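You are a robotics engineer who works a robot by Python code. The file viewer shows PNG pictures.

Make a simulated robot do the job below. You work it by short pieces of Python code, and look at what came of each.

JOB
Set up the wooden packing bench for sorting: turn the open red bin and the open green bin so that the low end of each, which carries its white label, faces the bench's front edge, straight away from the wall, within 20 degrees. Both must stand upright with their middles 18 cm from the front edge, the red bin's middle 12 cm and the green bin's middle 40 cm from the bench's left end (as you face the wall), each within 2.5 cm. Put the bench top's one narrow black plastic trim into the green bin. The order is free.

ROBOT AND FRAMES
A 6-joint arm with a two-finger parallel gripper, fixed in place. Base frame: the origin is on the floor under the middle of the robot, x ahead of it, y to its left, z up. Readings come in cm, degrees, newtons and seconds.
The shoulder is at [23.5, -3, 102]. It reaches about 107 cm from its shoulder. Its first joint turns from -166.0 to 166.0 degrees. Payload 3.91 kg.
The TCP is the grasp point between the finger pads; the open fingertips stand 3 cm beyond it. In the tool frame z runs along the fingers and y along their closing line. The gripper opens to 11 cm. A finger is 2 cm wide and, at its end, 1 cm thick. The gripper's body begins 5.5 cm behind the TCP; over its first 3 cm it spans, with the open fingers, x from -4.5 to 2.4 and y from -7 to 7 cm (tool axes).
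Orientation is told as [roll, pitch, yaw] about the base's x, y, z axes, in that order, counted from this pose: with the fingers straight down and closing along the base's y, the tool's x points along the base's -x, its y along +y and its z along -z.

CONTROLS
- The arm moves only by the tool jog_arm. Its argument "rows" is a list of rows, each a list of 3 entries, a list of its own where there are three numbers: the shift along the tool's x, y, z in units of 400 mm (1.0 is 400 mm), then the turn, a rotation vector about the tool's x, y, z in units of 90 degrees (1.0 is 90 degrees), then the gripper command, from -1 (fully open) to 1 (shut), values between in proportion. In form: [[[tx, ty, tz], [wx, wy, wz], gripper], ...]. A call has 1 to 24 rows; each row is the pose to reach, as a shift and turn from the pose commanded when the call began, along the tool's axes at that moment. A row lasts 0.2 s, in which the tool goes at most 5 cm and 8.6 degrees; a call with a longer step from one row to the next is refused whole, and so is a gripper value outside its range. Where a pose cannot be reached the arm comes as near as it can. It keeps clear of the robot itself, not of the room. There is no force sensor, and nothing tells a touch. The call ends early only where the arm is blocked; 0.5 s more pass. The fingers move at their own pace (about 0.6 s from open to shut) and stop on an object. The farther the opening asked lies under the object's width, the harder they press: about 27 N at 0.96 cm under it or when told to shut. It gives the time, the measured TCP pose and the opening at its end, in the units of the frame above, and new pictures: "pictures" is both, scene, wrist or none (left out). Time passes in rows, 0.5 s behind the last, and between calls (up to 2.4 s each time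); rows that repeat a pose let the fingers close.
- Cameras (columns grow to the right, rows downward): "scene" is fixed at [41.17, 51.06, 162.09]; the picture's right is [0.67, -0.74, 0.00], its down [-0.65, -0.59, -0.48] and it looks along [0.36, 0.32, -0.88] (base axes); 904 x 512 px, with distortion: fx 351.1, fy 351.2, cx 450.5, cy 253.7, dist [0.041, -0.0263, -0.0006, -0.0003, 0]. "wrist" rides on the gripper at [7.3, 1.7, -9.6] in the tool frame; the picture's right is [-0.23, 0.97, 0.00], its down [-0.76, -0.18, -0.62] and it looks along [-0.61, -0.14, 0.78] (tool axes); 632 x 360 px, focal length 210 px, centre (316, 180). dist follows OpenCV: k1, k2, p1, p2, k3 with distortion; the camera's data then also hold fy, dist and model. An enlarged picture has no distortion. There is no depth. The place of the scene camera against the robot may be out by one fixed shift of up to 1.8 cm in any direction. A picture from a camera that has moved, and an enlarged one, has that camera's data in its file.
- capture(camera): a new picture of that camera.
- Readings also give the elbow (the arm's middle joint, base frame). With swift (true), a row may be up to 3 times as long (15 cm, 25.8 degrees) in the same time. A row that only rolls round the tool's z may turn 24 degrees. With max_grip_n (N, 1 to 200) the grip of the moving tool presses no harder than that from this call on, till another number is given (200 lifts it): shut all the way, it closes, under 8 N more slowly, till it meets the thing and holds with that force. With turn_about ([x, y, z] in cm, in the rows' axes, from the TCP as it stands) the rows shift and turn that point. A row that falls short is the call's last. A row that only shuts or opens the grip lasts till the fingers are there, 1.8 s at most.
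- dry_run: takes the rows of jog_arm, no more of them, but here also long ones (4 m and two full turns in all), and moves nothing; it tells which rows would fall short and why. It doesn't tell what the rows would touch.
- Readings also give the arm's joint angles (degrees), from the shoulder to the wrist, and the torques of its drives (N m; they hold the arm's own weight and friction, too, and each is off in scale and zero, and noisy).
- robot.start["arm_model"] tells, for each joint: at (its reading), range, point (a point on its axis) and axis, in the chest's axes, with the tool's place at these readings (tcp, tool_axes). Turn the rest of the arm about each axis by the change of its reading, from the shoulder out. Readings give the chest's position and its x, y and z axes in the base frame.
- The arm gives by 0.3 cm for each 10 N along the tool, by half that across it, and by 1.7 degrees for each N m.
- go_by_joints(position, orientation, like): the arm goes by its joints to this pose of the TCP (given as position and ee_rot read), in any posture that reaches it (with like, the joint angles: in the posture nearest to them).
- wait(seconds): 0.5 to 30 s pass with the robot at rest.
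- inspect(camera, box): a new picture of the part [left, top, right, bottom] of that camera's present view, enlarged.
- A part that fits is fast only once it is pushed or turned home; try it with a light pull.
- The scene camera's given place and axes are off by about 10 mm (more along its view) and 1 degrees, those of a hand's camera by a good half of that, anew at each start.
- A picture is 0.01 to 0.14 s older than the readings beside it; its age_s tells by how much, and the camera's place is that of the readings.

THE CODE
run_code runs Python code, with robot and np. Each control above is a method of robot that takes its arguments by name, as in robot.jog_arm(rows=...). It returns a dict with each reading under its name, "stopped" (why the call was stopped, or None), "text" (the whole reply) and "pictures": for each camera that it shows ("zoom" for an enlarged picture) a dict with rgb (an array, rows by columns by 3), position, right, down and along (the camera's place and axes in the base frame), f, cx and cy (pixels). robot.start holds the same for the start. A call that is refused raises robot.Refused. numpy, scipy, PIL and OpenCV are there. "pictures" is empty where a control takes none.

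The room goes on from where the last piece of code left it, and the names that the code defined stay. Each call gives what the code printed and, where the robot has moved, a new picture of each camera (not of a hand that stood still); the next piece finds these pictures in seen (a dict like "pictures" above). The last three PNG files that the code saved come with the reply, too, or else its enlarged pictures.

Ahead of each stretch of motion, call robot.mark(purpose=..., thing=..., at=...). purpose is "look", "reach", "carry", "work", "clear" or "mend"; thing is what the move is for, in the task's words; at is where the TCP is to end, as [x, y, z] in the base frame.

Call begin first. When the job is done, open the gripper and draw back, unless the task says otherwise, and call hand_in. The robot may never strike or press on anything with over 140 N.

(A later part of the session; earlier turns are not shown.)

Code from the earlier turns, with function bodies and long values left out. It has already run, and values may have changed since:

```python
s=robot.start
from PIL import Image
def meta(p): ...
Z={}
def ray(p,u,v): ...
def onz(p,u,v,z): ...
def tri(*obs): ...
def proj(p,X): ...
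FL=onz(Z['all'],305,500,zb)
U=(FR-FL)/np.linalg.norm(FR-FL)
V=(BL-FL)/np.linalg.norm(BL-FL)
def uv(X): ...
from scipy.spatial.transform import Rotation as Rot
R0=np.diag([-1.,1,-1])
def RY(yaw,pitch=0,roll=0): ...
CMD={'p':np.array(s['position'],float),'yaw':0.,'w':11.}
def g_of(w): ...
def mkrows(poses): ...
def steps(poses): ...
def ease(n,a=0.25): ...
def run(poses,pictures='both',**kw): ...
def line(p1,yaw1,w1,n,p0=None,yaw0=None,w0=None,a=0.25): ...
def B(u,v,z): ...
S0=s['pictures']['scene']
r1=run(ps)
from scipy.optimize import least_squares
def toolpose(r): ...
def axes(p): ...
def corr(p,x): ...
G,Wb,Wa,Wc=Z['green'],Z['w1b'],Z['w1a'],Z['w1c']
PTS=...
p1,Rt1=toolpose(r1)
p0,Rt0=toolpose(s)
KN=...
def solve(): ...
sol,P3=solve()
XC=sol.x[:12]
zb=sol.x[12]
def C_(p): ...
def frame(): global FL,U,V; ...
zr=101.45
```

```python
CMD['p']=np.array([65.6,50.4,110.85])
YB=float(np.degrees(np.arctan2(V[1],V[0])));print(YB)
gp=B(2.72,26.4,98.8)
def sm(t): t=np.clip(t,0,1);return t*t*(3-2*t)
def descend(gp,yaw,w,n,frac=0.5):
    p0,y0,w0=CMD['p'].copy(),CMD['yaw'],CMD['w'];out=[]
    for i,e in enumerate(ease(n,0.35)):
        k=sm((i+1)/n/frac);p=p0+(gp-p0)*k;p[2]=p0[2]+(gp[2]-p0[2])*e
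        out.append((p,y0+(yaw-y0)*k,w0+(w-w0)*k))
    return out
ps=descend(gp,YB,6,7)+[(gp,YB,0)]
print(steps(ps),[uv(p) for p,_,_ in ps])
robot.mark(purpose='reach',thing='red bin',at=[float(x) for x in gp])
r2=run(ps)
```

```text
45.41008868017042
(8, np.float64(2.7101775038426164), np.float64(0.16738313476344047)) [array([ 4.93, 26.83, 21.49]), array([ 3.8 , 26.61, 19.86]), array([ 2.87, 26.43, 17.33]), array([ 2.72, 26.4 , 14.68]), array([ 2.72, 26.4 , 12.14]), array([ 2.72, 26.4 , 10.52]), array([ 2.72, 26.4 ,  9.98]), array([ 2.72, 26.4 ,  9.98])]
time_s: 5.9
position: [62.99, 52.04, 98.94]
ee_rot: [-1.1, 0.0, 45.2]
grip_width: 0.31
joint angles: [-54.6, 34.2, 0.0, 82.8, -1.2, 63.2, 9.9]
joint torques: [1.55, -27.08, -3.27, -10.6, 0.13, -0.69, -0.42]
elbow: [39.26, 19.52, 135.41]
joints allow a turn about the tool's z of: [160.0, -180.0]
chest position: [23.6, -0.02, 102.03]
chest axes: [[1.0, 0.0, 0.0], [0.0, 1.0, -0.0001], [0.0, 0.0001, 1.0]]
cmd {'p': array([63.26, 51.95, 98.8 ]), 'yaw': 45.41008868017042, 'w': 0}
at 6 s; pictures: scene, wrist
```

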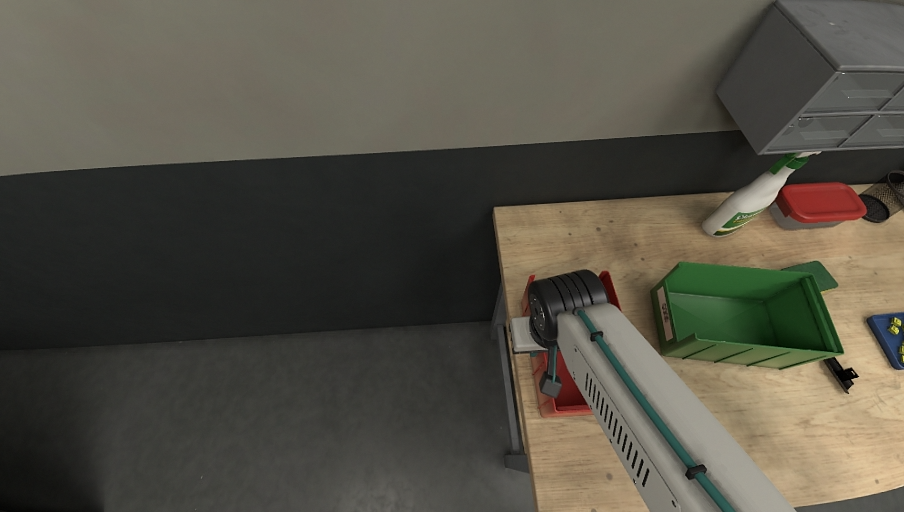

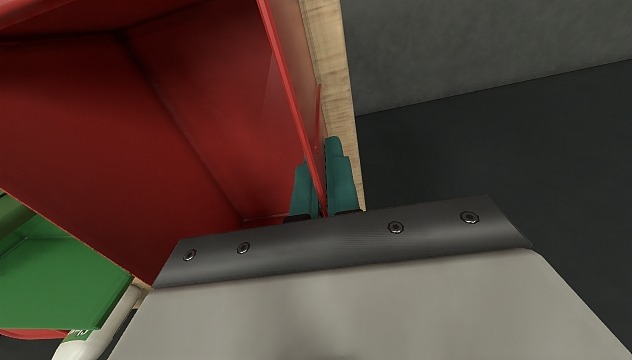

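```python
def rot2(a): a=np.radians(a);return np.array([[np.cos(a),-np.sin(a)],[np.sin(a),np.cos(a)]])
def turn_path(c0,c1,off,dyaw,z0,lift,zend,d,ulag=1.0):
    d=np.array(d,float);e=np.cumsum(d)/d.sum();y0=CMD['yaw'];out=[];n=len(d)
    for i,k in enumerate(e):
        c=np.array(c0)+(np.array(c1)-c0)*np.array([k**ulag,sm(k*0.9+0.1*k*k)*0.5+k*0.5])
        t=c-rot2(dyaw*k)@off
        z=z0+lift*[0.25,0.65,0.92][i] if i<3 else z0+lift
        if i>=n-4: z=z0+lift+(zend-z0-lift)*sm((i-(n-5))/4)
        out.append((B(t[0],t[1],z),y0+dyaw*k,0))
    return out
c0=np.array([10.05,27.3]);offR=c0-uv(CMD['p'])[:2]
d=[0,2.5,6]+[8.45]*19+[6,2.5]
for dy in (-177.4,-176.5,-175.5,-174):
    ps=turn_path(c0,[12,18],offR,dy,98.8,4,101.3,d,ulag=3)
    print(dy,steps(ps),robot.dry_run(rows=mkrows(ps))['text'])
print(np.array([np.r_[uv(p),y] for p,y,_ in ps]))
```

```text
-177.4 (24, np.float64(1.6201399399986869), np.float64(8.442861165868777)) every row is in reach
-176.5 (24, np.float64(1.6198842951898098), np.float64(8.400028161081408)) every row is in reach
-175.5 (24, np.float64(1.619602126902571), np.float64(8.352435933539866)) every row is in reach
-174 (24, np.float64(1.6191825901934787), np.float64(8.281047592227551)) every row is in reach
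[[   2.72   26.4    10.98   45.41]
 [   2.69   26.65   12.58   42.96]
 [   2.67   27.22   13.66   37.08]
 [   2.77   27.99   13.98   28.8 ]
 [   3.03   28.69   13.98   20.52]
 [   3.44   29.29   13.98   12.24]
 [   3.99   29.79   13.98    3.96]
 [   4.67   30.17   13.98   -4.33]
 [   5.48   30.42   13.98  -12.61]
 [   6.39   30.52   13.98  -20.89]
 [   7.39   30.47   13.98  -29.17]
 [   8.46   30.26   13.98  -37.45]
 [   9.58   29.89   13.98  -45.73]
 [  10.73   29.37   13.98  -54.01]
 [  11.88   28.7    13.98  -62.29]
 [  13.03   27.88   13.98  -70.57]
 [  14.14   26.93   13.98  -78.85]
 [  15.21   25.88   13.98  -87.14]
 [  16.2    24.73   13.98  -95.42]
 [  17.11   23.5    13.98 -103.7 ]
 [  17.91   22.23   13.74 -111.98]
 [  18.61   20.95   13.23 -120.26]
 [  19.04   20.04   12.71 -126.14]
 [  19.2    19.66   12.48 -128.59]]
at 6 s; pictures: scene, wrist
```

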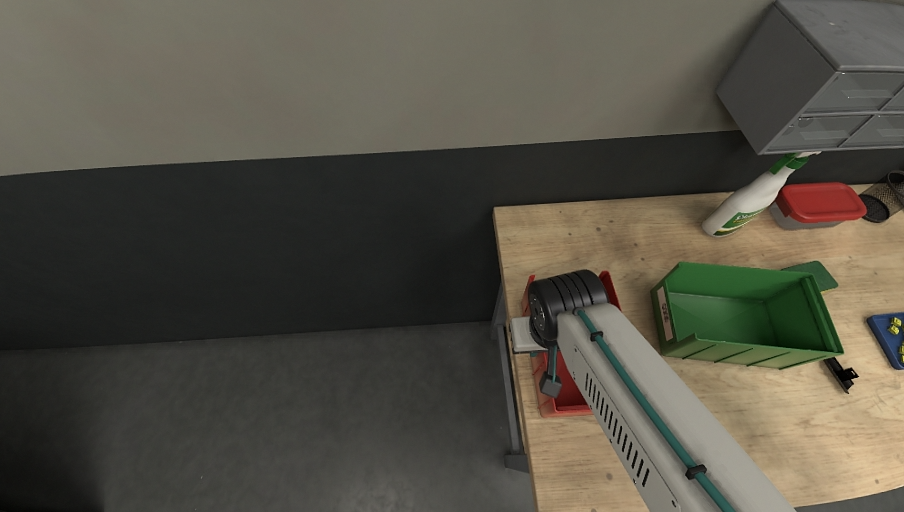

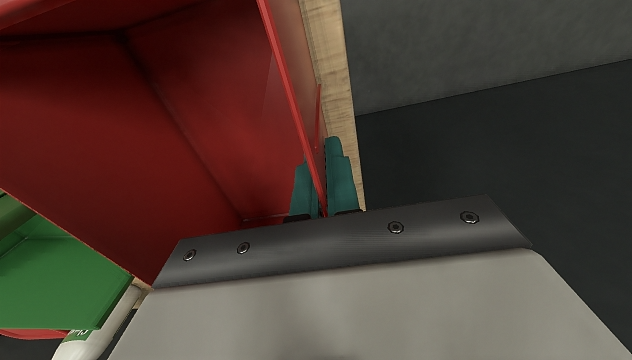

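```python
ps=turn_path(c0,[12,18],offR,-176.5,98.8,4,101.3,d,ulag=3)
end=ps[-1][0].copy();end[2]=98.8
robot.mark(purpose='carry',thing='red bin',at=[float(x) for x in end])
r3=run(ps)
W3=robot.capture(camera='wrist')['pictures']['wrist']
Z['s3']=robot.inspect(camera='scene',box=[500,330,720,512])['pictures']['zoom']
```

```text
time_s: 11.3
position: [69.81, 35.14, 101.44]
ee_rot: [-0.1, 0.0, -131.0]
grip_width: 0.31
joint angles: [-39.5, 23.2, 0.0, 96.9, 0.1, 59.9, 170.4]
joint torques: [0.98, -24.53, -2.84, -13.14, 0.21, -0.27, -0.24]
elbow: [39.38, 10.2, 139.74]
joints allow a turn about the tool's z of: [0.0, -340.0]
chest position: [23.6, -0.03, 102.03]
chest axes: [[1.0, 0.0, 0.0], [0.0, 1.0, 0.0], [0.0, 0.0, 1.0]]
cmd {'p': array([ 70.09,  35.31, 101.3 ]), 'yaw': -131.08991131982955, 'w': 0}
at 11 s; pictures: scene, wrist, 037_zoom.png
```

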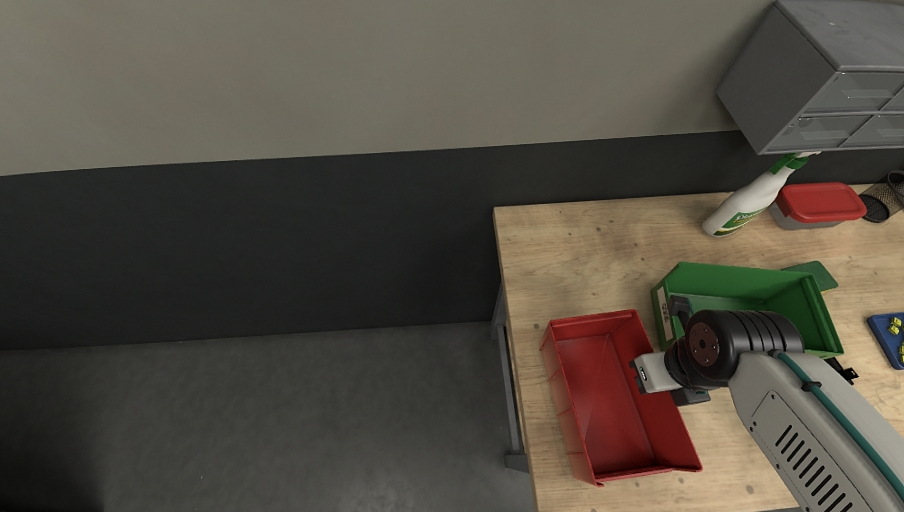

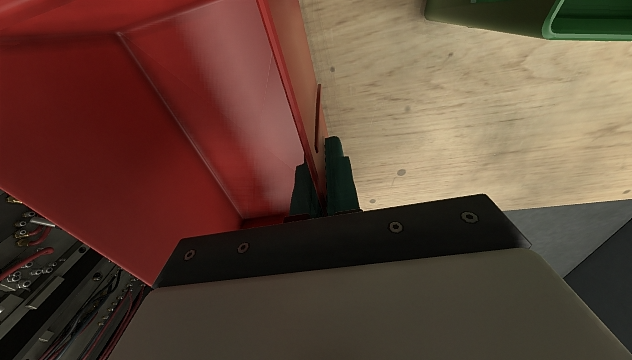

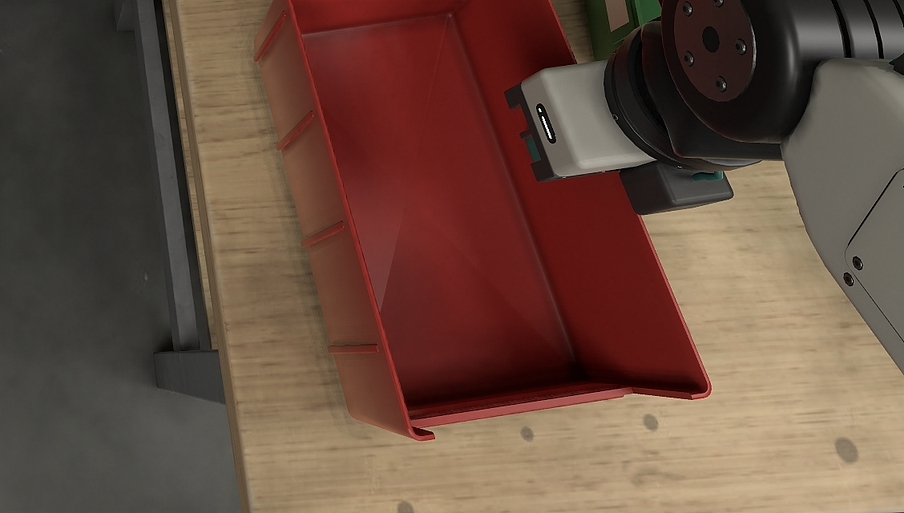

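```python
Z['s3b']=robot.inspect(camera='scene',box=[500,295,720,500])['pictures']['zoom']
print(meta(Z['s3b']))
S3=seen['scene']
for n,p,pp in [('FL',Z['s3'],(412,439)),('FR',Z['s3'],(712,396)),('RL',S3,(549,321)),('RR',S3,(636,309))]:
    print(n,uv(onz(C_(p),*pp,zr+2.5)))
print('tcp',uv(np.array(r3['position'])))
print('knots',[ (uv(onz(C_(W3),*a,zb)),uv(onz(C_(Z['front']),*b,zb))) for a,b in [((401,172),(791,337))]])
print('front edge by wrist',uv(onz(C_(W3),502,209,zb)),uv(onz(C_(W3),631,199,zb)))
```

```text
{'position': array([ 41.17,  51.06, 162.09]), 'right': array([ 0.67, -0.74,  0.  ]), 'down': array([-0.65, -0.59, -0.48]), 'along': array([ 0.36,  0.32, -0.88]), 'f': 888.8, 'cx': 52.9, 'cy': -103.3, 'age_s': 0.091, 'rgb': (513, 904, 3)}
FL [ 5.54  6.22 15.13]
FR [20.27  7.17 15.13]
RL [ 3.81 29.24 15.13]
RR [18.62 30.42 15.13]
tcp [19.18 19.02 12.62]
knots [(array([28.31,  8.38,  0.  ]), array([35.51,  3.1 ,  0.  ]))]
front edge by wrist [43.88 -1.11  0.  ] [61.32 -1.8   0.  ]
at 11 s; pictures: 039_zoom.png
```

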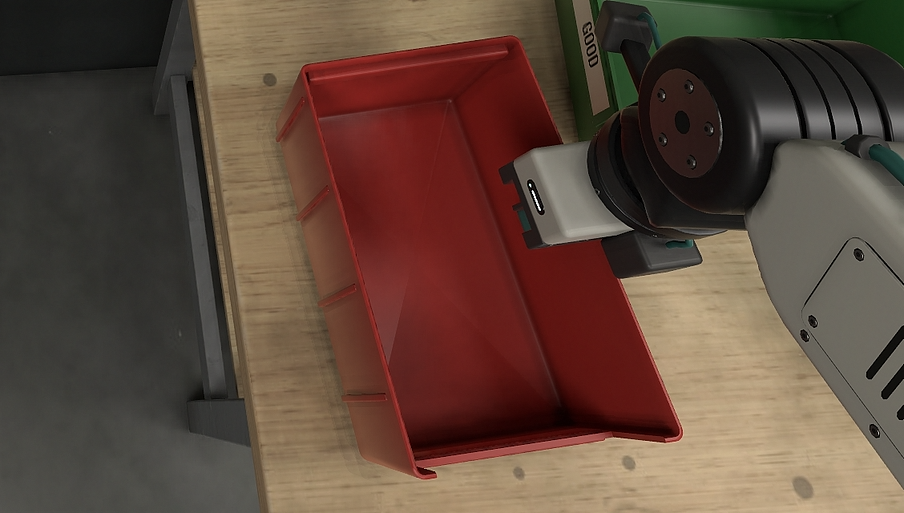

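```python
tgt=CMD['p']-0.2*V;tgt[2]=98.65
robot.mark(purpose='carry',thing='red bin',at=[float(x) for x in tgt])
r4=run(line(tgt,CMD['yaw'],0,4,a=0.4),pictures='none')
up=tgt.copy();up[2]=107.5
robot.mark(purpose='clear',thing='red bin',at=[float(x) for x in up])
ps=[(tgt,CMD['yaw'],6)]+line(up,CMD['yaw'],6,4,w0=6,a=0.35)
r5=run(ps)
```

```text
time_s: 12.3
position: [69.78, 34.98, 98.95]
ee_rot: [-1.4, 0.2, -131.0]
grip_width: 0.31
joint angles: [-39.0, 24.5, 0.0, 98.6, 1.6, 57.0, 169.1]
joint torques: [0.57, -22.96, -3.33, -12.23, -0.19, 0.08, -0.09]
elbow: [40.39, 10.61, 139.4]
joints allow a turn about the tool's z of: [0.0, -340.0]
chest position: [23.61, -0.02, 102.03]
chest axes: [[1.0, 0.0, -0.0001], [0.0, 1.0, 0.0], [0.0001, 0.0, 1.0]]
cmd {'p': array([69.95, 35.17, 98.65]), 'yaw': -131.08991131982955, 'w': np.float64(0.0)}
time_s: 14.4
position: [69.56, 35.12, 107.58]
ee_rot: [0.1, -0.1, -130.8]
grip_width: 6.02
joint angles: [-39.7, 20.2, 0.0, 92.6, -0.1, 67.2, 170.6]
joint torques: [0.51, -23.36, -3.18, -12.53, -0.17, -0.24, -0.21]
elbow: [37.86, 8.85, 140.93]
joints allow a turn about the tool's z of: [0.0, -340.0]
chest position: [23.61, -0.02, 102.03]
chest axes: [[1.0, 0.0, -0.0001], [0.0, 1.0, 0.0], [0.0001, 0.0, 1.0]]
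cmd {'p': array([ 69.95,  35.17, 107.5 ]), 'yaw': -131.08991131982955, 'w': np.float64(6.0)}
at 14 s; pictures: scene, wrist
```

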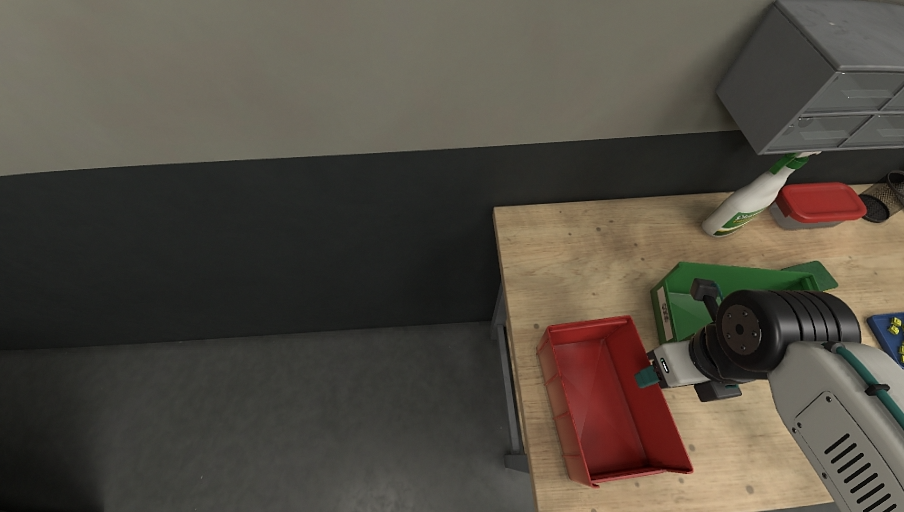

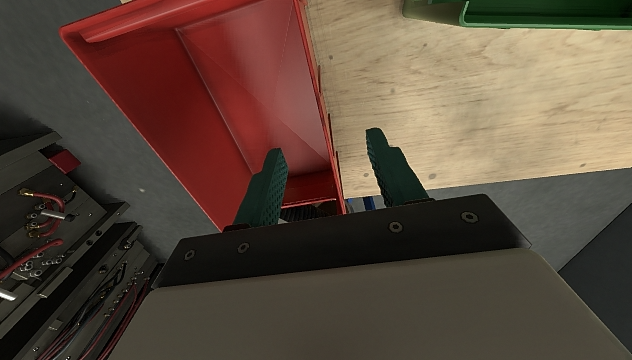

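```python
W5=robot.capture(camera='wrist')['pictures']['wrist']
Z['s5']=robot.inspect(camera='scene',box=[500,295,720,500])['pictures']['zoom']
Z['w5a']=robot.inspect(camera='wrist',box=[310,0,632,210])['pictures']['zoom']
Z['w5b']=robot.inspect(camera='wrist',box=[40,0,380,235])['pictures']['zoom']
for b in [(589,191),(552,303),(791,337),(401,318),(306,290),(253,412),(527,15)]:
    X=onz(C_(Z['front']),*b,zb);print(b,uv(X),proj(C_(Z['w5a']),X),proj(C_(W3),X))
for b in [(687,417),(712,344)]:
    X=onz(C_(Z['red']),*b,zb);print(b,uv(X),proj(C_(Z['w5a']),X),proj(C_(W3),X))
```

```text
(589, 191) [28.26  9.75  0.  ] [215.12 240.87] [401.52 163.49]
(552, 303) [24.61  5.09  0.  ] [174.43 288.98] [372.44 193.77]
(791, 337) [35.51  3.1   0.  ] [287.99 290.8 ] [449.79 195.05]
(401, 318) [17.07  4.88  0.  ] [ 98.05 300.67] [320.43 200.87]
(306, 290) [12.77  6.28  0.  ] [ 52.77 294.99] [289.68 197.32]
(253, 412) [8.91 1.53 0.  ] [ 27.84 334.88] [273.43 221.54]
(527, 15) [28.17 18.2   0.  ] [219.27 139.22] [407.51  95.89]
(687, 417) [28.08 18.08  0.  ] [217.92 141.28] [406.48  97.3 ]
(712, 344) [31.43 22.55  0.  ] [273.62  60.32] [450.4   39.81]
at 14 s; pictures: 044_zoom.png, 045_zoom.png, 046_zoom.png
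```

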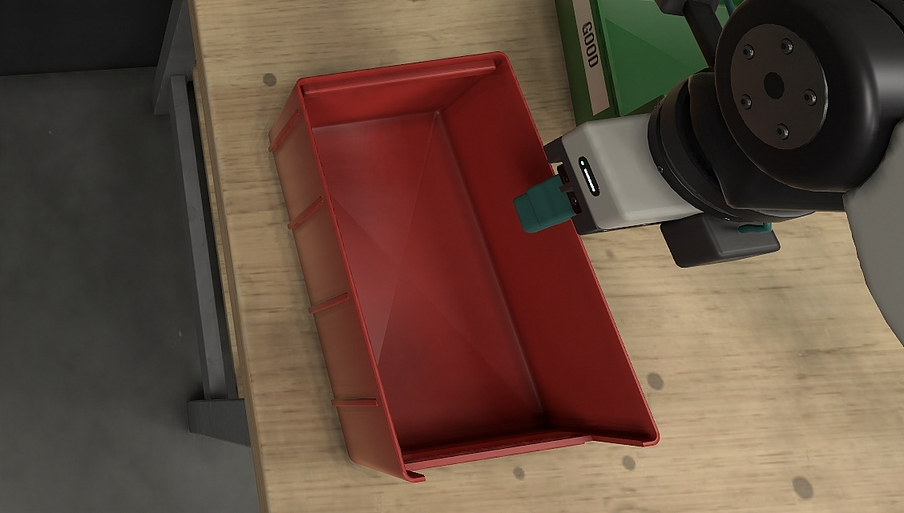

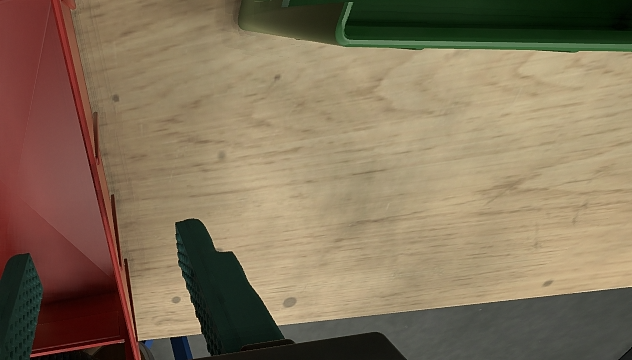

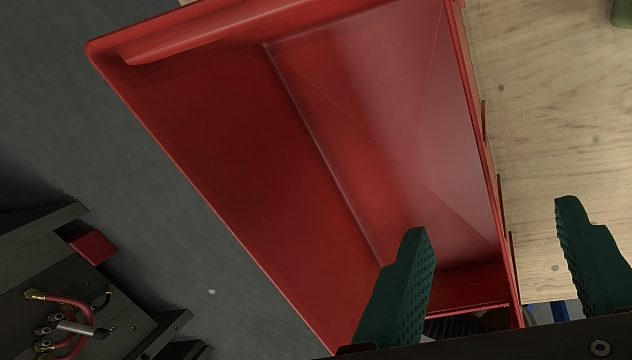

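```python
A5=Z['w5a']
PTS['m1'][1].extend([(A5,221,156),(W3,408,109)])
PTS['m2'][1].extend([(A5,277,77)])
PTS['k1']=(1,[(Z['front'],589,191),(W3,401,172),(Z['s5'],655,381)])
PTS['k2']=(1,[(Z['front'],552,303),(W3,373,201),(A5,175.5,299.5),(Z['s5'],628,463)])
PTS['k3']=(1,[(Z['front'],791,337),(A5,290,302),(Z['s5'],802,488)])
PTS['k4']=(1,[(Z['all'],812,449),(A5,547,283)])
PTS['gtip'][1].append((A5,351,3))
PTS['r2RL']=(0,[(Z['s5'],299,78),(Z['w5b'],86,45)])
PTS['r2in']=(0,[(Z['s5'],313,127),(Z['w5b'],265,44)])
sol,P3=solve();XC=sol.x[:12];zb=sol.x[12]
for n in P3: print(n,P3[n],[ (proj(corr(p,XC),P3[n])-[u,v]).round(1).tolist() for p,u,v in PTS[n][1]])
for X,p,u,v,sg in KN: print(proj(corr(p,XC),X)-[u,v])
frame();zr=zb+12.55
for n,p,pp in [('rRL','s5',(299,78)),('rRR','s5',(505,51)),('rFR','s5',(661,443)),('rFL','s5',(406,482)),('gRn','green',(749,363)),('gRf','green',(641,105)),('gFf','green',(220,68)),('gFn','green',(272,316))]:
    X=onz(C_(Z[p]),*pp,zr);print(n,X,uv(X))
print('front edge by wrist',[uv(onz(C_(A5),*a,zb)) for a in [(140,339),(285,324),(631,287)]])
print('green near wall by wrist',[uv(onz(C_(A5),*a,zr)) for a in [(350,43),(631,48)]])
```

```text
cams [-0.58 -0.2  -0.1   0.99 -0.93  0.68 -0.35  0.18 -1.18  0.09 -0.61 -0.58] zb 89.73925719456771 +- 0.2859874875947733 cost 19.756940193262725 max 2.716725912223186
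lab1 [90.96 40.45 93.25] [[0.8, 0.6], [0.9, 0.4]]
lab2 [90.91 40.39 95.58] [[0.2, 0.1], [0.2, 0.1]]
lab3 [82.05 34.4  95.82] [[0.2, 0.6], [0.2, 0.4]]
lab4 [82.22 34.31 93.29] [[0.1, 0.3], [0.1, 0.2]]
gtip [ 81.5   33.43 102.02] [[3.0, 1.8], [-1.1, 0.0], [-1.2, -1.1]]
rib1 [82.68 29.78 90.39] [[0.0, -0.2], [-0.0, -0.1]]
rib2 [86.13 24.96 90.39] [[-0.0, 0.2], [0.0, 0.2]]
rib3 [89.47 20.16 90.47] [[0.0, -0.4], [-0.0, -0.4]]
rib4 [92.93 15.33 90.42] [[0.0, -0.6], [-0.1, -0.5]]
ribt1 [ 82.7   29.67 100.84] [[0.0, 0.3], [0.1, 0.2]]
ribt2 [ 85.93  24.96 101.06] [[0.0, 0.5], [0.1, 0.3]]
gin [105.58  22.42  90.1 ] [[-0.4, -1.1], [-0.6, -1.0]]
gRf [106.16  22.39 102.21] [[0.2, 0.6], [0.3, 0.4]]
rRR [ 65.72  33.77 102.29] [[-0.3, 0.3], [-0.1, 0.1]]
rtip [ 72.56  60.08 102.12] [[-2.7, 2.1], [-1.0, 1.0]]
knot [98.66 45.96 89.74] [[-0.6, -0.3], [-0.2, -0.1], [-0.5, -0.1]]
m1 [75.18 27.84 89.75] [[0.1, -0.5], [-0.7, -1.0], [-0.2, -0.2], [-0.3, -1.2]]
m2 [80.74 28.65 89.72] [[-0.4, -0.3], [-0.3, 0.6], [0.0, 0.4]]
FL [42.46 34.86 89.75] [[0.4, -0.1], [0.3, -1.4]]
rfoot [55.6  44.15 90.65] [[0.2, 0.3], [0.8, 0.1]]
k1 [69.34 21.77 89.75] [[-0.4, 0.2], [0.7, -0.2], [-0.2, 0.2]]
k2 [63.42 21.04 89.75] [[0.0, 0.5], [-0.4, -0.4], [0.0, -0.2], [0.2, -0.2]]
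k3 [69.84 11.82 89.73] [[0.4, 0.4], [-0.6, -0.1], [0.3, -0.6]]
k4 [85.43 -5.61 89.72] [[-0.7, 0.1], [0.6, 0.8]]
r2RL [ 65.83  52.72 102.29] [[0.3, 1.7], [-0.2, -0.3]]
r2in [67.14 50.23 94.03] [[-0.6, -4.8], [0.4, 0.7]]
[ 1.28 -5.25]
[-4.99 -4.19]
[9.02 9.32]
[5.1  2.21]
[-2.95 15.3 ]
[28.73  1.26]
[22.87 -7.83]
FL [42.28 34.92 89.74] BL [88.15 80.93 89.74] depth 64.97001236762193
angles -44.920442365059095 -44.89471282944836 45.09082221073073 -44.62768508905561
bench angle -44.901945309358815
rRL [ 65.93  52.8  102.29] [ 4.12 29.36 12.55]
rRR [ 77.06  43.19 102.29] [18.79 30.4  12.55]
rFR [ 61.67  25.36 102.29] [20.48  6.91 12.55]
rFL [ 50.4   35.09 102.29] [ 5.63  5.85 12.55]
gRn [ 94.04  13.85 102.29] [51.53 21.61 12.55]
gRf [106.32  22.4  102.29] [54.2  36.33 12.55]
gFf [ 92.7   41.59 102.29] [31.01 40.31 12.55]
gFn [ 80.26  33.05 102.29] [28.22 25.48 12.55]
front edge by wrist [array([20.93,  0.24,  0.  ]), array([35.89,  0.18,  0.  ]), array([66.96,  0.23,  0.  ])]
green near wall by wrist [array([29.  , 25.47, 12.55]), array([38.75, 23.77, 12.55])]
at 14 s; pictures: none, as the robot has not moved
```

```python
CMD['p']=CMD['p']+[-0.3,-0.05,0.12]
YB=float(np.degrees(np.arctan2(V[1],V[0])))
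YG=YB-90-9.6
gp=B(40.65,23.5,99.5)
def arc(gp,yaw,w,nh,zs):
    p0,y0,w0=CMD['p'].copy(),CMD['yaw'],CMD['w'];E=np.r_[ease(nh,0.22),np.ones(len(zs)-nh)];out=[]
    for e,z in zip(E,zs):
        p=p0+(gp-p0)*e;p[2]=z;out.append((p,y0+(yaw-y0)*e,w0+(w-w0)*e))
    return out
zs=[108.0,108.5,108.9,109.1,109.2,109.2,109.1,108.9,108.6,108.1,107.3,106,104,101.8,100.2,99.5]
ps=arc(gp,YG,6,12,zs)+[(gp,YG,0)]
print(steps(ps));print(np.array([np.r_[uv(p),y] for p,y,_ in ps]))
robot.mark(purpose='reach',thing='green bin',at=[float(x) for x in gp])
r6=run(ps)
```

```text
(17, np.float64(2.346694188740491), np.float64(8.182475001118675))
[[  19.68   19.54   18.26 -129.54]
 [  20.98   19.79   18.76 -124.89]
 [  23.09   20.19   19.16 -117.34]
 [  25.37   20.62   19.36 -109.16]
 [  27.66   21.05   19.46 -100.98]
 [  29.95   21.48   19.46  -92.8 ]
 [  32.23   21.91   19.36  -84.61]
 [  34.52   22.34   19.16  -76.43]
 [  36.81   22.78   18.86  -68.25]
 [  38.92   23.17   18.36  -60.7 ]
 [  40.22   23.42   17.56  -56.05]
 [  40.65   23.5    16.26  -54.5 ]
 [  40.65   23.5    14.26  -54.5 ]
 [  40.65   23.5    12.06  -54.5 ]
 [  40.65   23.5    10.46  -54.5 ]
 [  40.65   23.5     9.76  -54.5 ]
 [  40.65   23.5     9.76  -54.5 ]]
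time_s: 18.8
position: [88.04, 22.95, 99.52]
ee_rot: [0.8, 0.1, -54.4]
grip_width: 0.28
joint angles: [-21.8, 35.8, 0.0, 79.4, 0.3, 64.1, 76.1]
joint torques: [0.64, -28.26, -3.45, -10.73, -0.06, 0.16, -0.36]
elbow: [50.01, 7.66, 134.25]
joints allow a turn about the tool's z of: [90.0, -240.0]
chest position: [23.61, -0.03, 102.03]
chest axes: [[1.0, 0.0, 0.0], [0.0, 1.0, 0.0], [0.0, 0.0, 1.0]]
cmd {'p': array([87.67, 22.87, 99.5 ]), 'yaw': -54.50194530935881, 'w': 0}
at 19 s; pictures: scene, wrist
```

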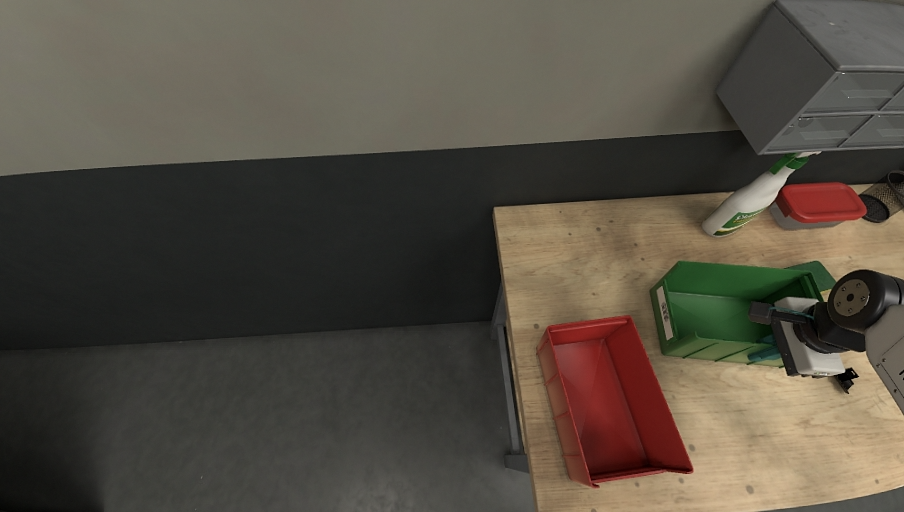

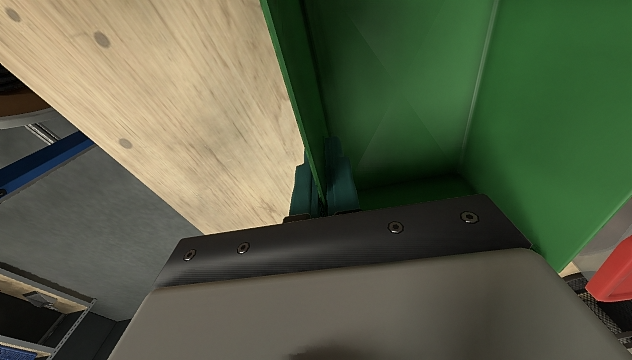

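```python
Z['s6']=robot.inspect(camera='scene',box=[640,240,880,400])['pictures']['zoom']
for pp in [(220,68),(272,316)]:
    X=onz(C_(Z['green']),*pp,zr);print(uv(X),proj(C_(Z['s6']),X))
print('tcp',uv(np.array(r6['position'])))
print('sponge',[uv(onz(C_(Z['green']),*a,zb+3)) for a in [(537,94),(655,66),(725,147)]])
print('bottle',uv(onz(C_(Z['far']),100,285,zb)))
```

```text
[31.01 40.31 12.55] [184.92  67.49]
[28.22 25.48 12.55] [236.6  313.87]
tcp [40.86 23.82  9.78]
sponge [array([58.42, 41.65,  3.  ]), array([67.43, 43.22,  3.  ]), array([68.58, 37.06,  3.  ])]
bottle [51.65 53.44  0.  ]
at 19 s; pictures: 049_zoom.png
```

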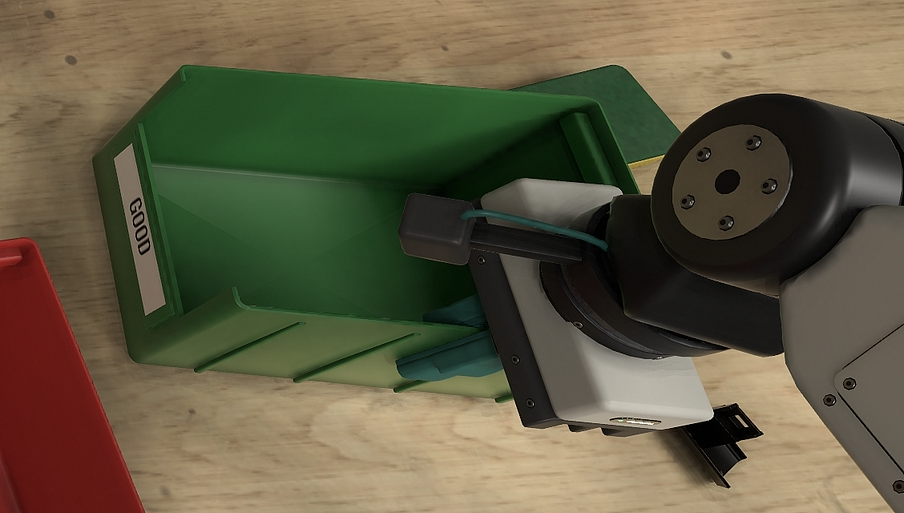

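```python
c0=np.array([41.25,30.98]);offG=c0-uv(CMD['p'])[:2]
d=[0,1.5,4.5]+[7.8]*11+[5.5,2.3]
ps=turn_path(c0,[40,18],offG,YB-CMD['yaw'],99.5,4.5,101.6,d,ulag=1)
end=ps[-1][0].copy();end[2]=99.45
for z in (100.7,99.9,99.45):
    q=end.copy();q[2]=z;ps.append((q,YB,0))
print(steps(ps),robot.dry_run(rows=mkrows(ps))['text']);print(np.array([np.r_[uv(p),y] for p,y,_ in ps]))
robot.mark(purpose='carry',thing='green bin',at=[float(x) for x in end])
r7=run(ps)
Z['s7']=robot.inspect(camera='scene',box=[640,290,904,500])['pictures']['zoom']
```

```text
(19, np.float64(1.8123163985161626), np.float64(7.800000000000004)) every row is in reach
[[ 40.65  23.5   10.89 -54.5 ]
 [ 40.83  23.39  12.69 -53.  ]
 [ 41.36  23.03  13.9  -48.5 ]
 [ 42.28  22.39  14.26 -40.7 ]
 [ 43.17  21.72  14.26 -32.9 ]
 [ 44.03  21.06  14.26 -25.1 ]
 [ 44.83  20.41  14.26 -17.3 ]
 [ 45.55  19.79  14.26  -9.5 ]
 [ 46.18  19.24  14.26  -1.7 ]
 [ 46.71  18.78  14.26   6.1 ]
 [ 47.13  18.42  14.26  13.9 ]
 [ 47.41  18.19  14.26  21.7 ]
 [ 47.57  18.14  13.89  29.5 ]
 [ 47.59  18.28  13.06  37.3 ]
 [ 47.52  18.52  12.24  42.8 ]
 [ 47.48  18.66  11.86  45.1 ]
 [ 47.48  18.66  10.96  45.1 ]
 [ 47.48  18.66  10.16  45.1 ]
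 [ 47.48  18.66   9.71  45.1 ]]
time_s: 22.8
position: [89.23, 14.59, 99.54]
ee_rot: [0.7, -0.1, 44.8]
grip_width: 0.28
joint angles: [-14.8, 34.4, 0.0, 81.6, 0.6, 64.3, -30.2]
joint torques: [0.43, -29.65, -2.61, -13.32, 0.05, 0.23, -0.14]
elbow: [50.1, 4.04, 135.12]
joints allow a turn about the tool's z of: [200.0, -140.0]
chest position: [23.62, -0.03, 102.03]
chest axes: [[1.0, 0.0, -0.0002], [0.0, 1.0, 0.0], [0.0002, 0.0, 1.0]]
cmd {'p': array([89.08, 14.62, 99.45]), 'yaw': 45.09805469064119, 'w': 0}
at 23 s; pictures: scene, wrist, 052_zoom.png
```

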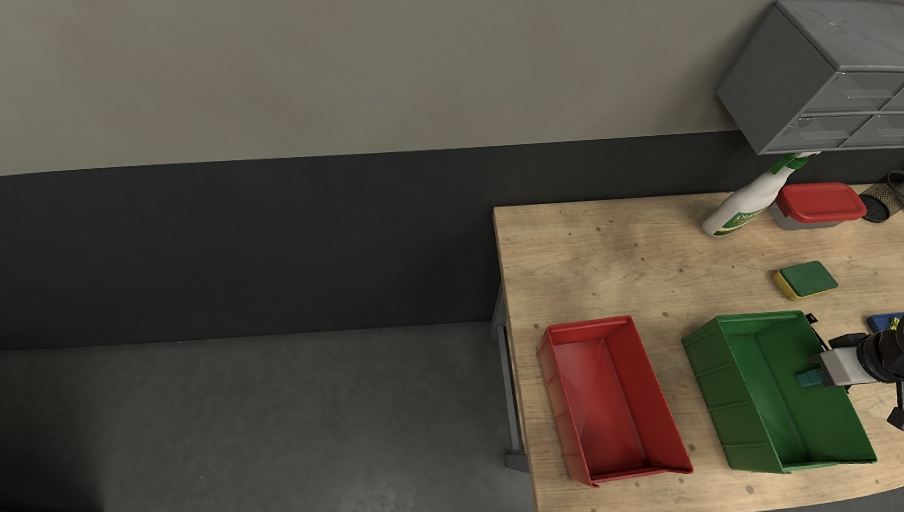

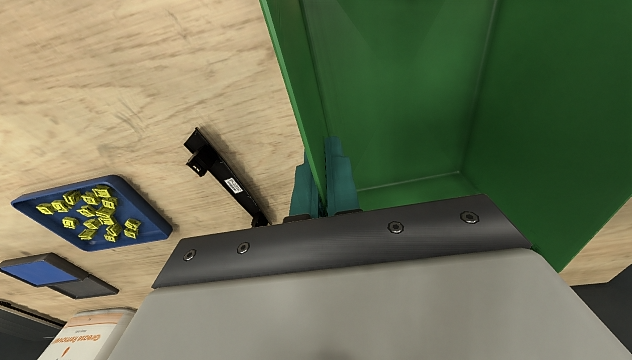

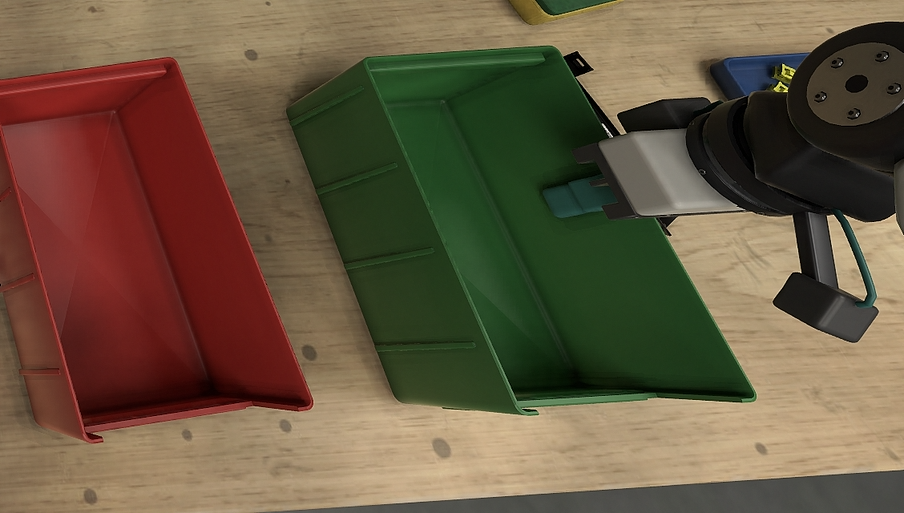

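```python
Q=np.array([uv(onz(C_(Z['s7']),*pp,zr)) for pp in [(364,57),(557,44),(758,401),(521,415)]]);print(Q,Q.mean(0))
W7=robot.capture(camera='wrist')['pictures']['wrist']
Z['w7']=robot.inspect(camera='wrist',box=[150,115,310,235])['pictures']['zoom']
print([uv(onz(C_(W7),*a,zb+1)) for a in [(190,133),(262,222)]])
```

```text
[[33.31 29.48 12.55]
 [48.53 29.59 12.55]
 [48.28  5.78 12.55]
 [33.18  5.84 12.55]] [40.83 17.67 12.55]
[array([60.82, 17.  ,  1.  ]), array([59.01, 31.29,  1.  ])]
at 23 s; pictures: 055_zoom.png
```

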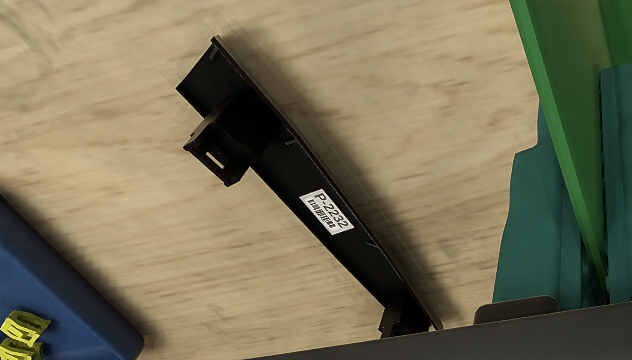

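```python
T,W=C_(Z['trim']),C_(Z['w7'])
for n,a,b in [('nearL',(521,447),(217,37)),('nearR',(565,370),(177,88)),('clipN',(608,308),(184,147)),('clipF',(541,231),(228,186)),('tab',(371,239),(288,143))]:
    X,e=tri((T,*a),(W,*b));print(n,uv(X),e)
here=CMD['p'].copy();up=here.copy();up[2]=108.5
robot.mark(purpose='clear',thing='green bin',at=[float(x) for x in up])
ps=[(here,CMD['yaw'],6)]+line(up,CMD['yaw'],6,4,w0=6,a=0.35)
r8=run(ps)
W8=robot.capture(camera='wrist')['pictures']['wrist']
Z['w8']=robot.inspect(camera='wrist',box=[170,100,320,220])['pictures']['zoom']
Z['s8']=robot.inspect(camera='scene',box=[780,300,890,400])['pictures']['zoom']
```

```text
nearL [58.71 16.23  2.73] [0.15, 0.15]
nearR [62.01 17.92  1.43] [0.13, 0.13]
clipN [61.06 18.89  3.94] [0.15, 0.15]
clipF [60.55 20.58  3.98] [0.16, 0.16]
tab [59.74 21.04  1.03] [0.14, 0.14]
time_s: 24.8
position: [89.28, 14.44, 108.39]
ee_rot: [0.2, 0.0, 45.0]
grip_width: 6.02
joint angles: [-14.8, 30.9, 0.0, 75.1, 0.1, 74.1, -30.3]
joint torques: [0.86, -27.29, -2.73, -12.49, -0.04, -0.22, -0.27]
elbow: [48.04, 3.25, 136.71]
joints allow a turn about the tool's z of: [200.0, -140.0]
chest position: [23.61, -0.03, 102.03]
chest axes: [[1.0, 0.0, -0.0001], [0.0, 1.0, 0.0], [0.0001, 0.0, 1.0]]
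cmd {'p': array([ 89.08,  14.62, 108.5 ]), 'yaw': 45.09805469064119, 'w': np.float64(6.0)}
at 25 s; pictures: scene, wrist, 058_zoom.png, 059_zoom.png
```

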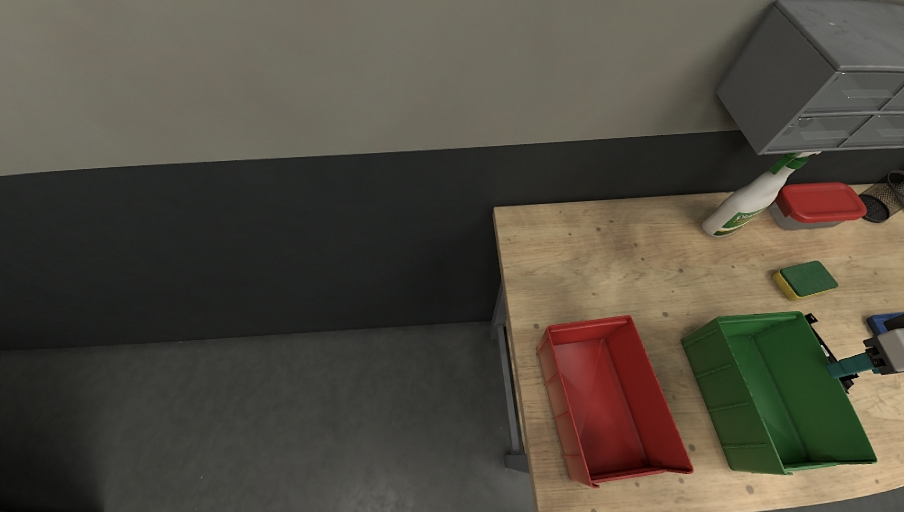

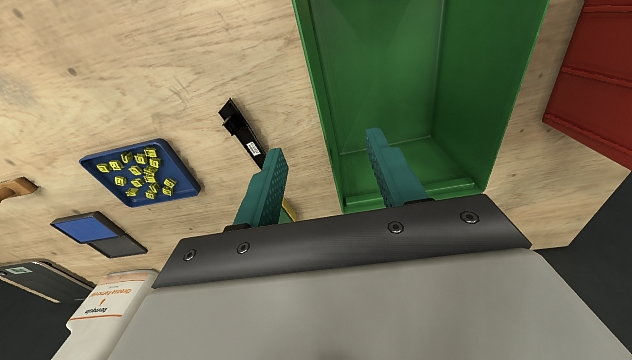

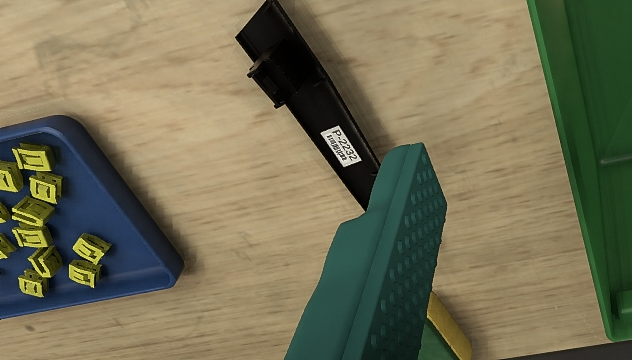

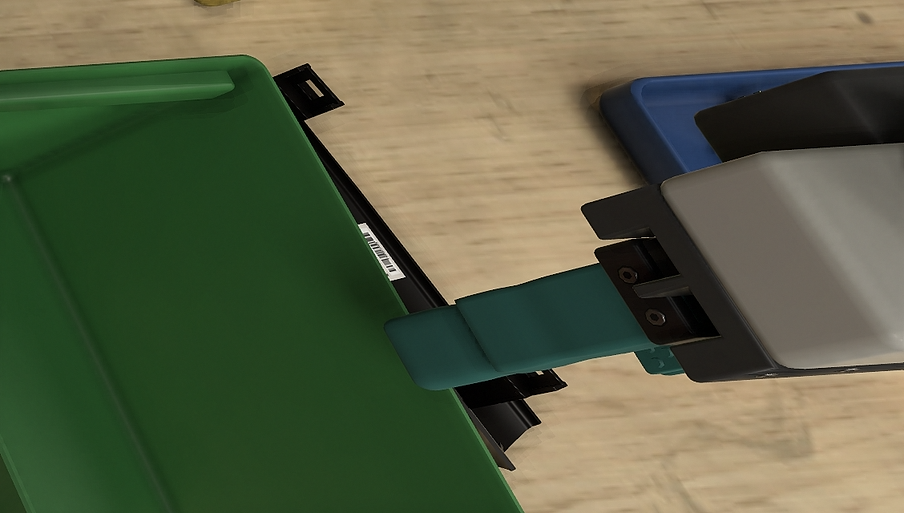

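```python
def bright(p,name,box=None,sc=2,g=0.5):
    a=(255*(p['rgb']/255.)**g).astype(np.uint8);im=Image.fromarray(a)
    if box: im=im.crop(box)
    im=im.resize((int(im.width*sc),int(im.height*sc)),Image.BICUBIC);im.save(name)
bright(Z['w7'],'b_w7.png',(150,20,470,350),3)
bright(Z['s8'],'b_s8.png',(250,40,600,490),2)
bright(Z['trim'],'b_trim.png',(250,120,650,470),2.5)
```

```text
at 25 s; pictures: b_w7.png, b_s8.png, b_trim.png
```

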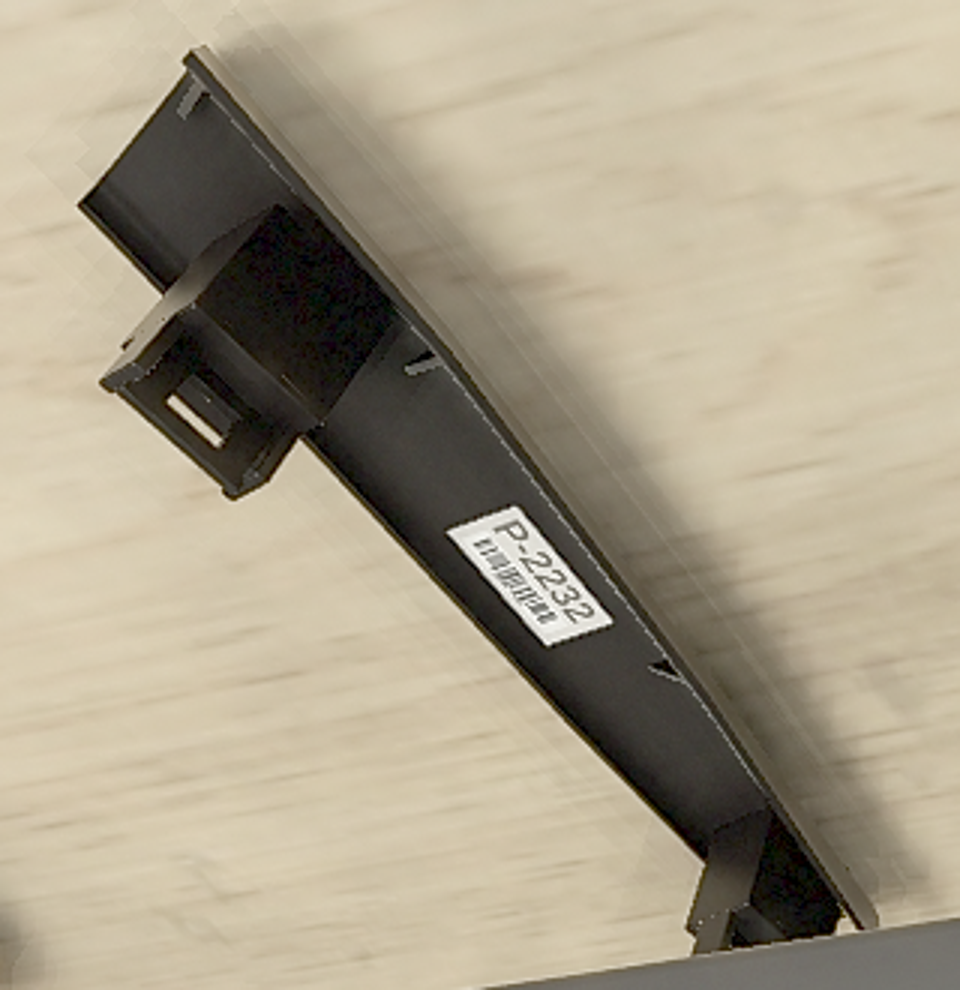

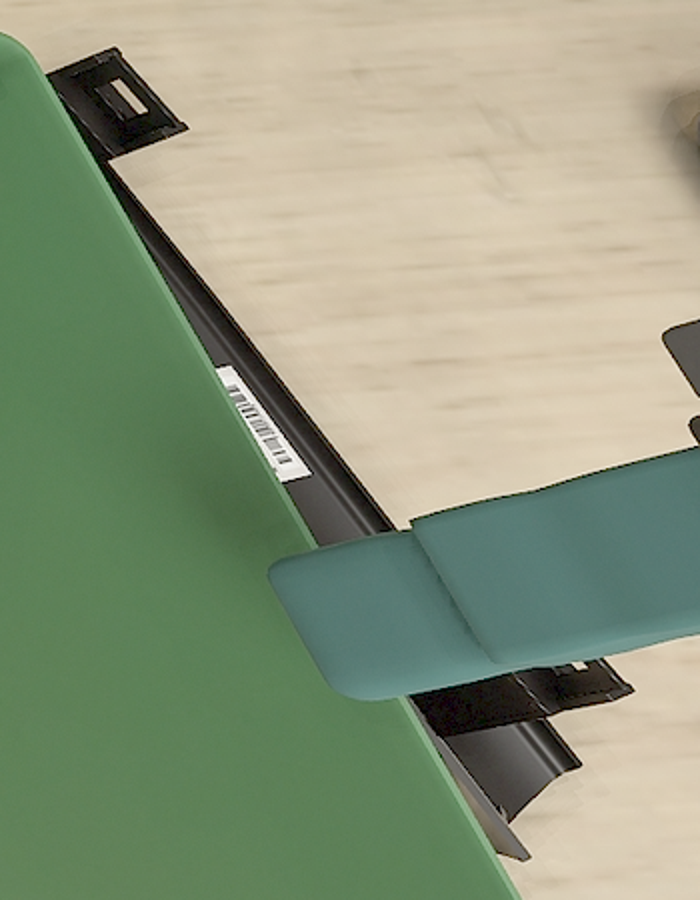

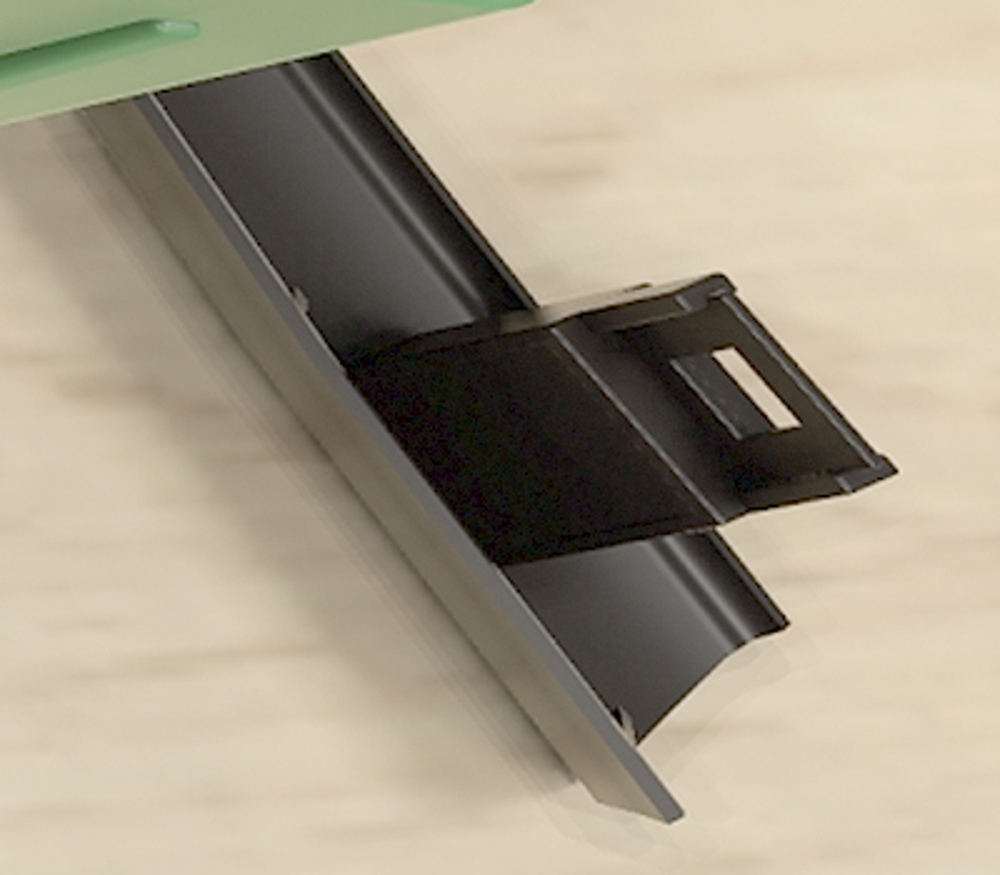

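```python
S8,W7z,W8z=C_(Z['s8']),C_(Z['w7']),C_(Z['w8'])
for n,o in [('labNR',[(S8,405.5,277),(W7z,299.3,196.7),(W8z,321,134)]),('labFR',[(S8,365.5,223),(W7z,333.7,235),(W8z,343,168)]),('nearR',[(S8,540.5,423),(W7z,177,88),(W8z,236,38)]),('clipN',[(S8,567,385),(W7z,184,147),(W8z,247,75)])]:
    X,e=tri(*o);print(n,uv(X),e,[uv(onz(*a,zb+0.4))[:2] for a in o])
print('left top edge',[uv(onz(W7z,150+a/3,20+b/3,zb+1.8)) for a,b in [(198,48),(450,355),(680,670),(870,925)]])
print('right edge',[uv(onz(W7z,150+a/3,20+b/3,zb+1.0)) for a,b in [(80,205),(300,440),(520,660),(705,862)]])
print('right edge scene',[uv(onz(S8,250+a/2,40+b/2,zb+1.0)) for a,b in [(581,766),(390,530),(250,345),(108,162)]])
print('far clip',[uv(onz(S8,250+a/2,40+b/2,zb+3.7)) for a,b in [(188,128),(117,48)]])
print('tray',[uv(onz(W8z,*a,zb+1.5)) for a in [(70,116),(180,275)]])
print('green',[uv(onz(C_(W8),*a,zr)) for a in [(292,0),(342,210),(486,192),(550,0)]])
```

```text
labNR [60.61 23.47  0.89] [0.21, 0.07, 0.14] [array([61.34, 23.72]), array([60.91, 23.72]), array([60.75, 23.56])]
labFR [60.32 25.67  0.83] [0.2, 0.09, 0.15] [array([60.99, 25.9 ]), array([60.51, 25.96]), array([60.47, 25.73])]
nearR [61.91 17.83  1.5 ] [0.17, 0.08, 0.12] [array([63.23, 18.08]), array([62.71, 18.2 ]), array([62.48, 18.  ])]
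clipN [60.86 18.76  4.09] [0.23, 0.09, 0.16] [array([65.08, 19.37]), array([64. , 20.5]), array([62.89, 19.78])]
left top edge [array([59.24, 16.35,  1.8 ]), array([58.56, 20.44,  1.8 ]), array([58.05, 25.71,  1.8 ]), array([57.45, 31.21,  1.8 ])]
right edge [array([62.23, 17.99,  1.  ]), array([61.57, 21.58,  1.  ]), array([60.63, 25.66,  1.  ]), array([59.85, 30.12,  1.  ])]
right edge scene [array([62.6 , 18.02,  1.  ]), array([61.62, 22.47,  1.  ]), array([60.99, 26.16,  1.  ]), array([60.26, 30.01,  1.  ])]
far clip [array([59.45, 29.87,  3.7 ]), array([58.98, 31.58,  3.7 ])]
tray [array([71.8 , 19.42,  1.5 ]), array([72.36, 29.92,  1.5 ])]
green [array([47.82,  9.57, 12.55]), array([47.65, 28.25, 12.55]), array([32.56, 28.81, 12.55]), array([32.81, 13.08, 12.55])]
at 25 s; pictures: none, as the robot has not moved
```

```python
CMD['p']=np.array([89.2,14.52,108.45])
YT=YB+9
hv=B(59.5,25,100)
zs=[108.5,108.4,108.2,107.6,106.4,104.4,102.2,100.6,100]
ps=arc(hv,YT,6,7,zs)
print(steps(ps),robot.dry_run(rows=mkrows(ps+[(B(59.5,25,93.1),YT,6)]))['text']);print(np.array([np.r_[uv(p),y] for p,y,_ in ps]))
robot.mark(purpose='reach',thing='black plastic trim',at=[float(x) for x in B(59.5,25,93.1)])
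r9=run(ps)
W9=robot.capture(camera='wrist')['pictures']['wrist']
Z['w9']=robot.inspect(camera='wrist',box=[200,0,460,220])['pictures']['zoom']
bright(Z['w9'],'b_w9.png',None,2,0.6)
```

```text
(9, np.float64(2.99574688462647), np.float64(1.6483516483516496)) every row is in reach
[[48.34 19.04 18.76 45.63]
 [50.31 20.09 18.66 47.13]
 [52.48 21.25 18.46 48.77]
 [54.65 22.41 17.86 50.42]
 [56.83 23.57 16.66 52.07]
 [58.79 24.62 14.66 53.56]
 [59.5  25.   12.46 54.1 ]
 [59.5  25.   10.86 54.1 ]
 [59.5  25.   10.26 54.1 ]]
time_s: 27.0
position: [102.02, 10.77, 99.77]
ee_rot: [0.2, -0.1, 53.9]
grip_width: 6.02
joint angles: [-9.9, 52.5, 0.0, 49.1, 0.1, 78.4, -44.0]
joint torques: [1.27, -34.37, -3.12, -12.4, -0.12, -0.25, -0.19]
elbow: [59.59, 3.2, 124.79]
joints allow a turn about the tool's z of: [210.0, -120.0]
chest position: [23.61, -0.03, 102.03]
chest axes: [[1.0, 0.0, -0.0001], [0.0, 1.0, 0.0], [0.0001, 0.0, 1.0]]
cmd {'p': array([102.08,  10.63, 100.  ]), 'yaw': 54.09805469064119, 'w': np.float64(6.0)}
at 27 s; pictures: scene, wrist, b_w9.png
```

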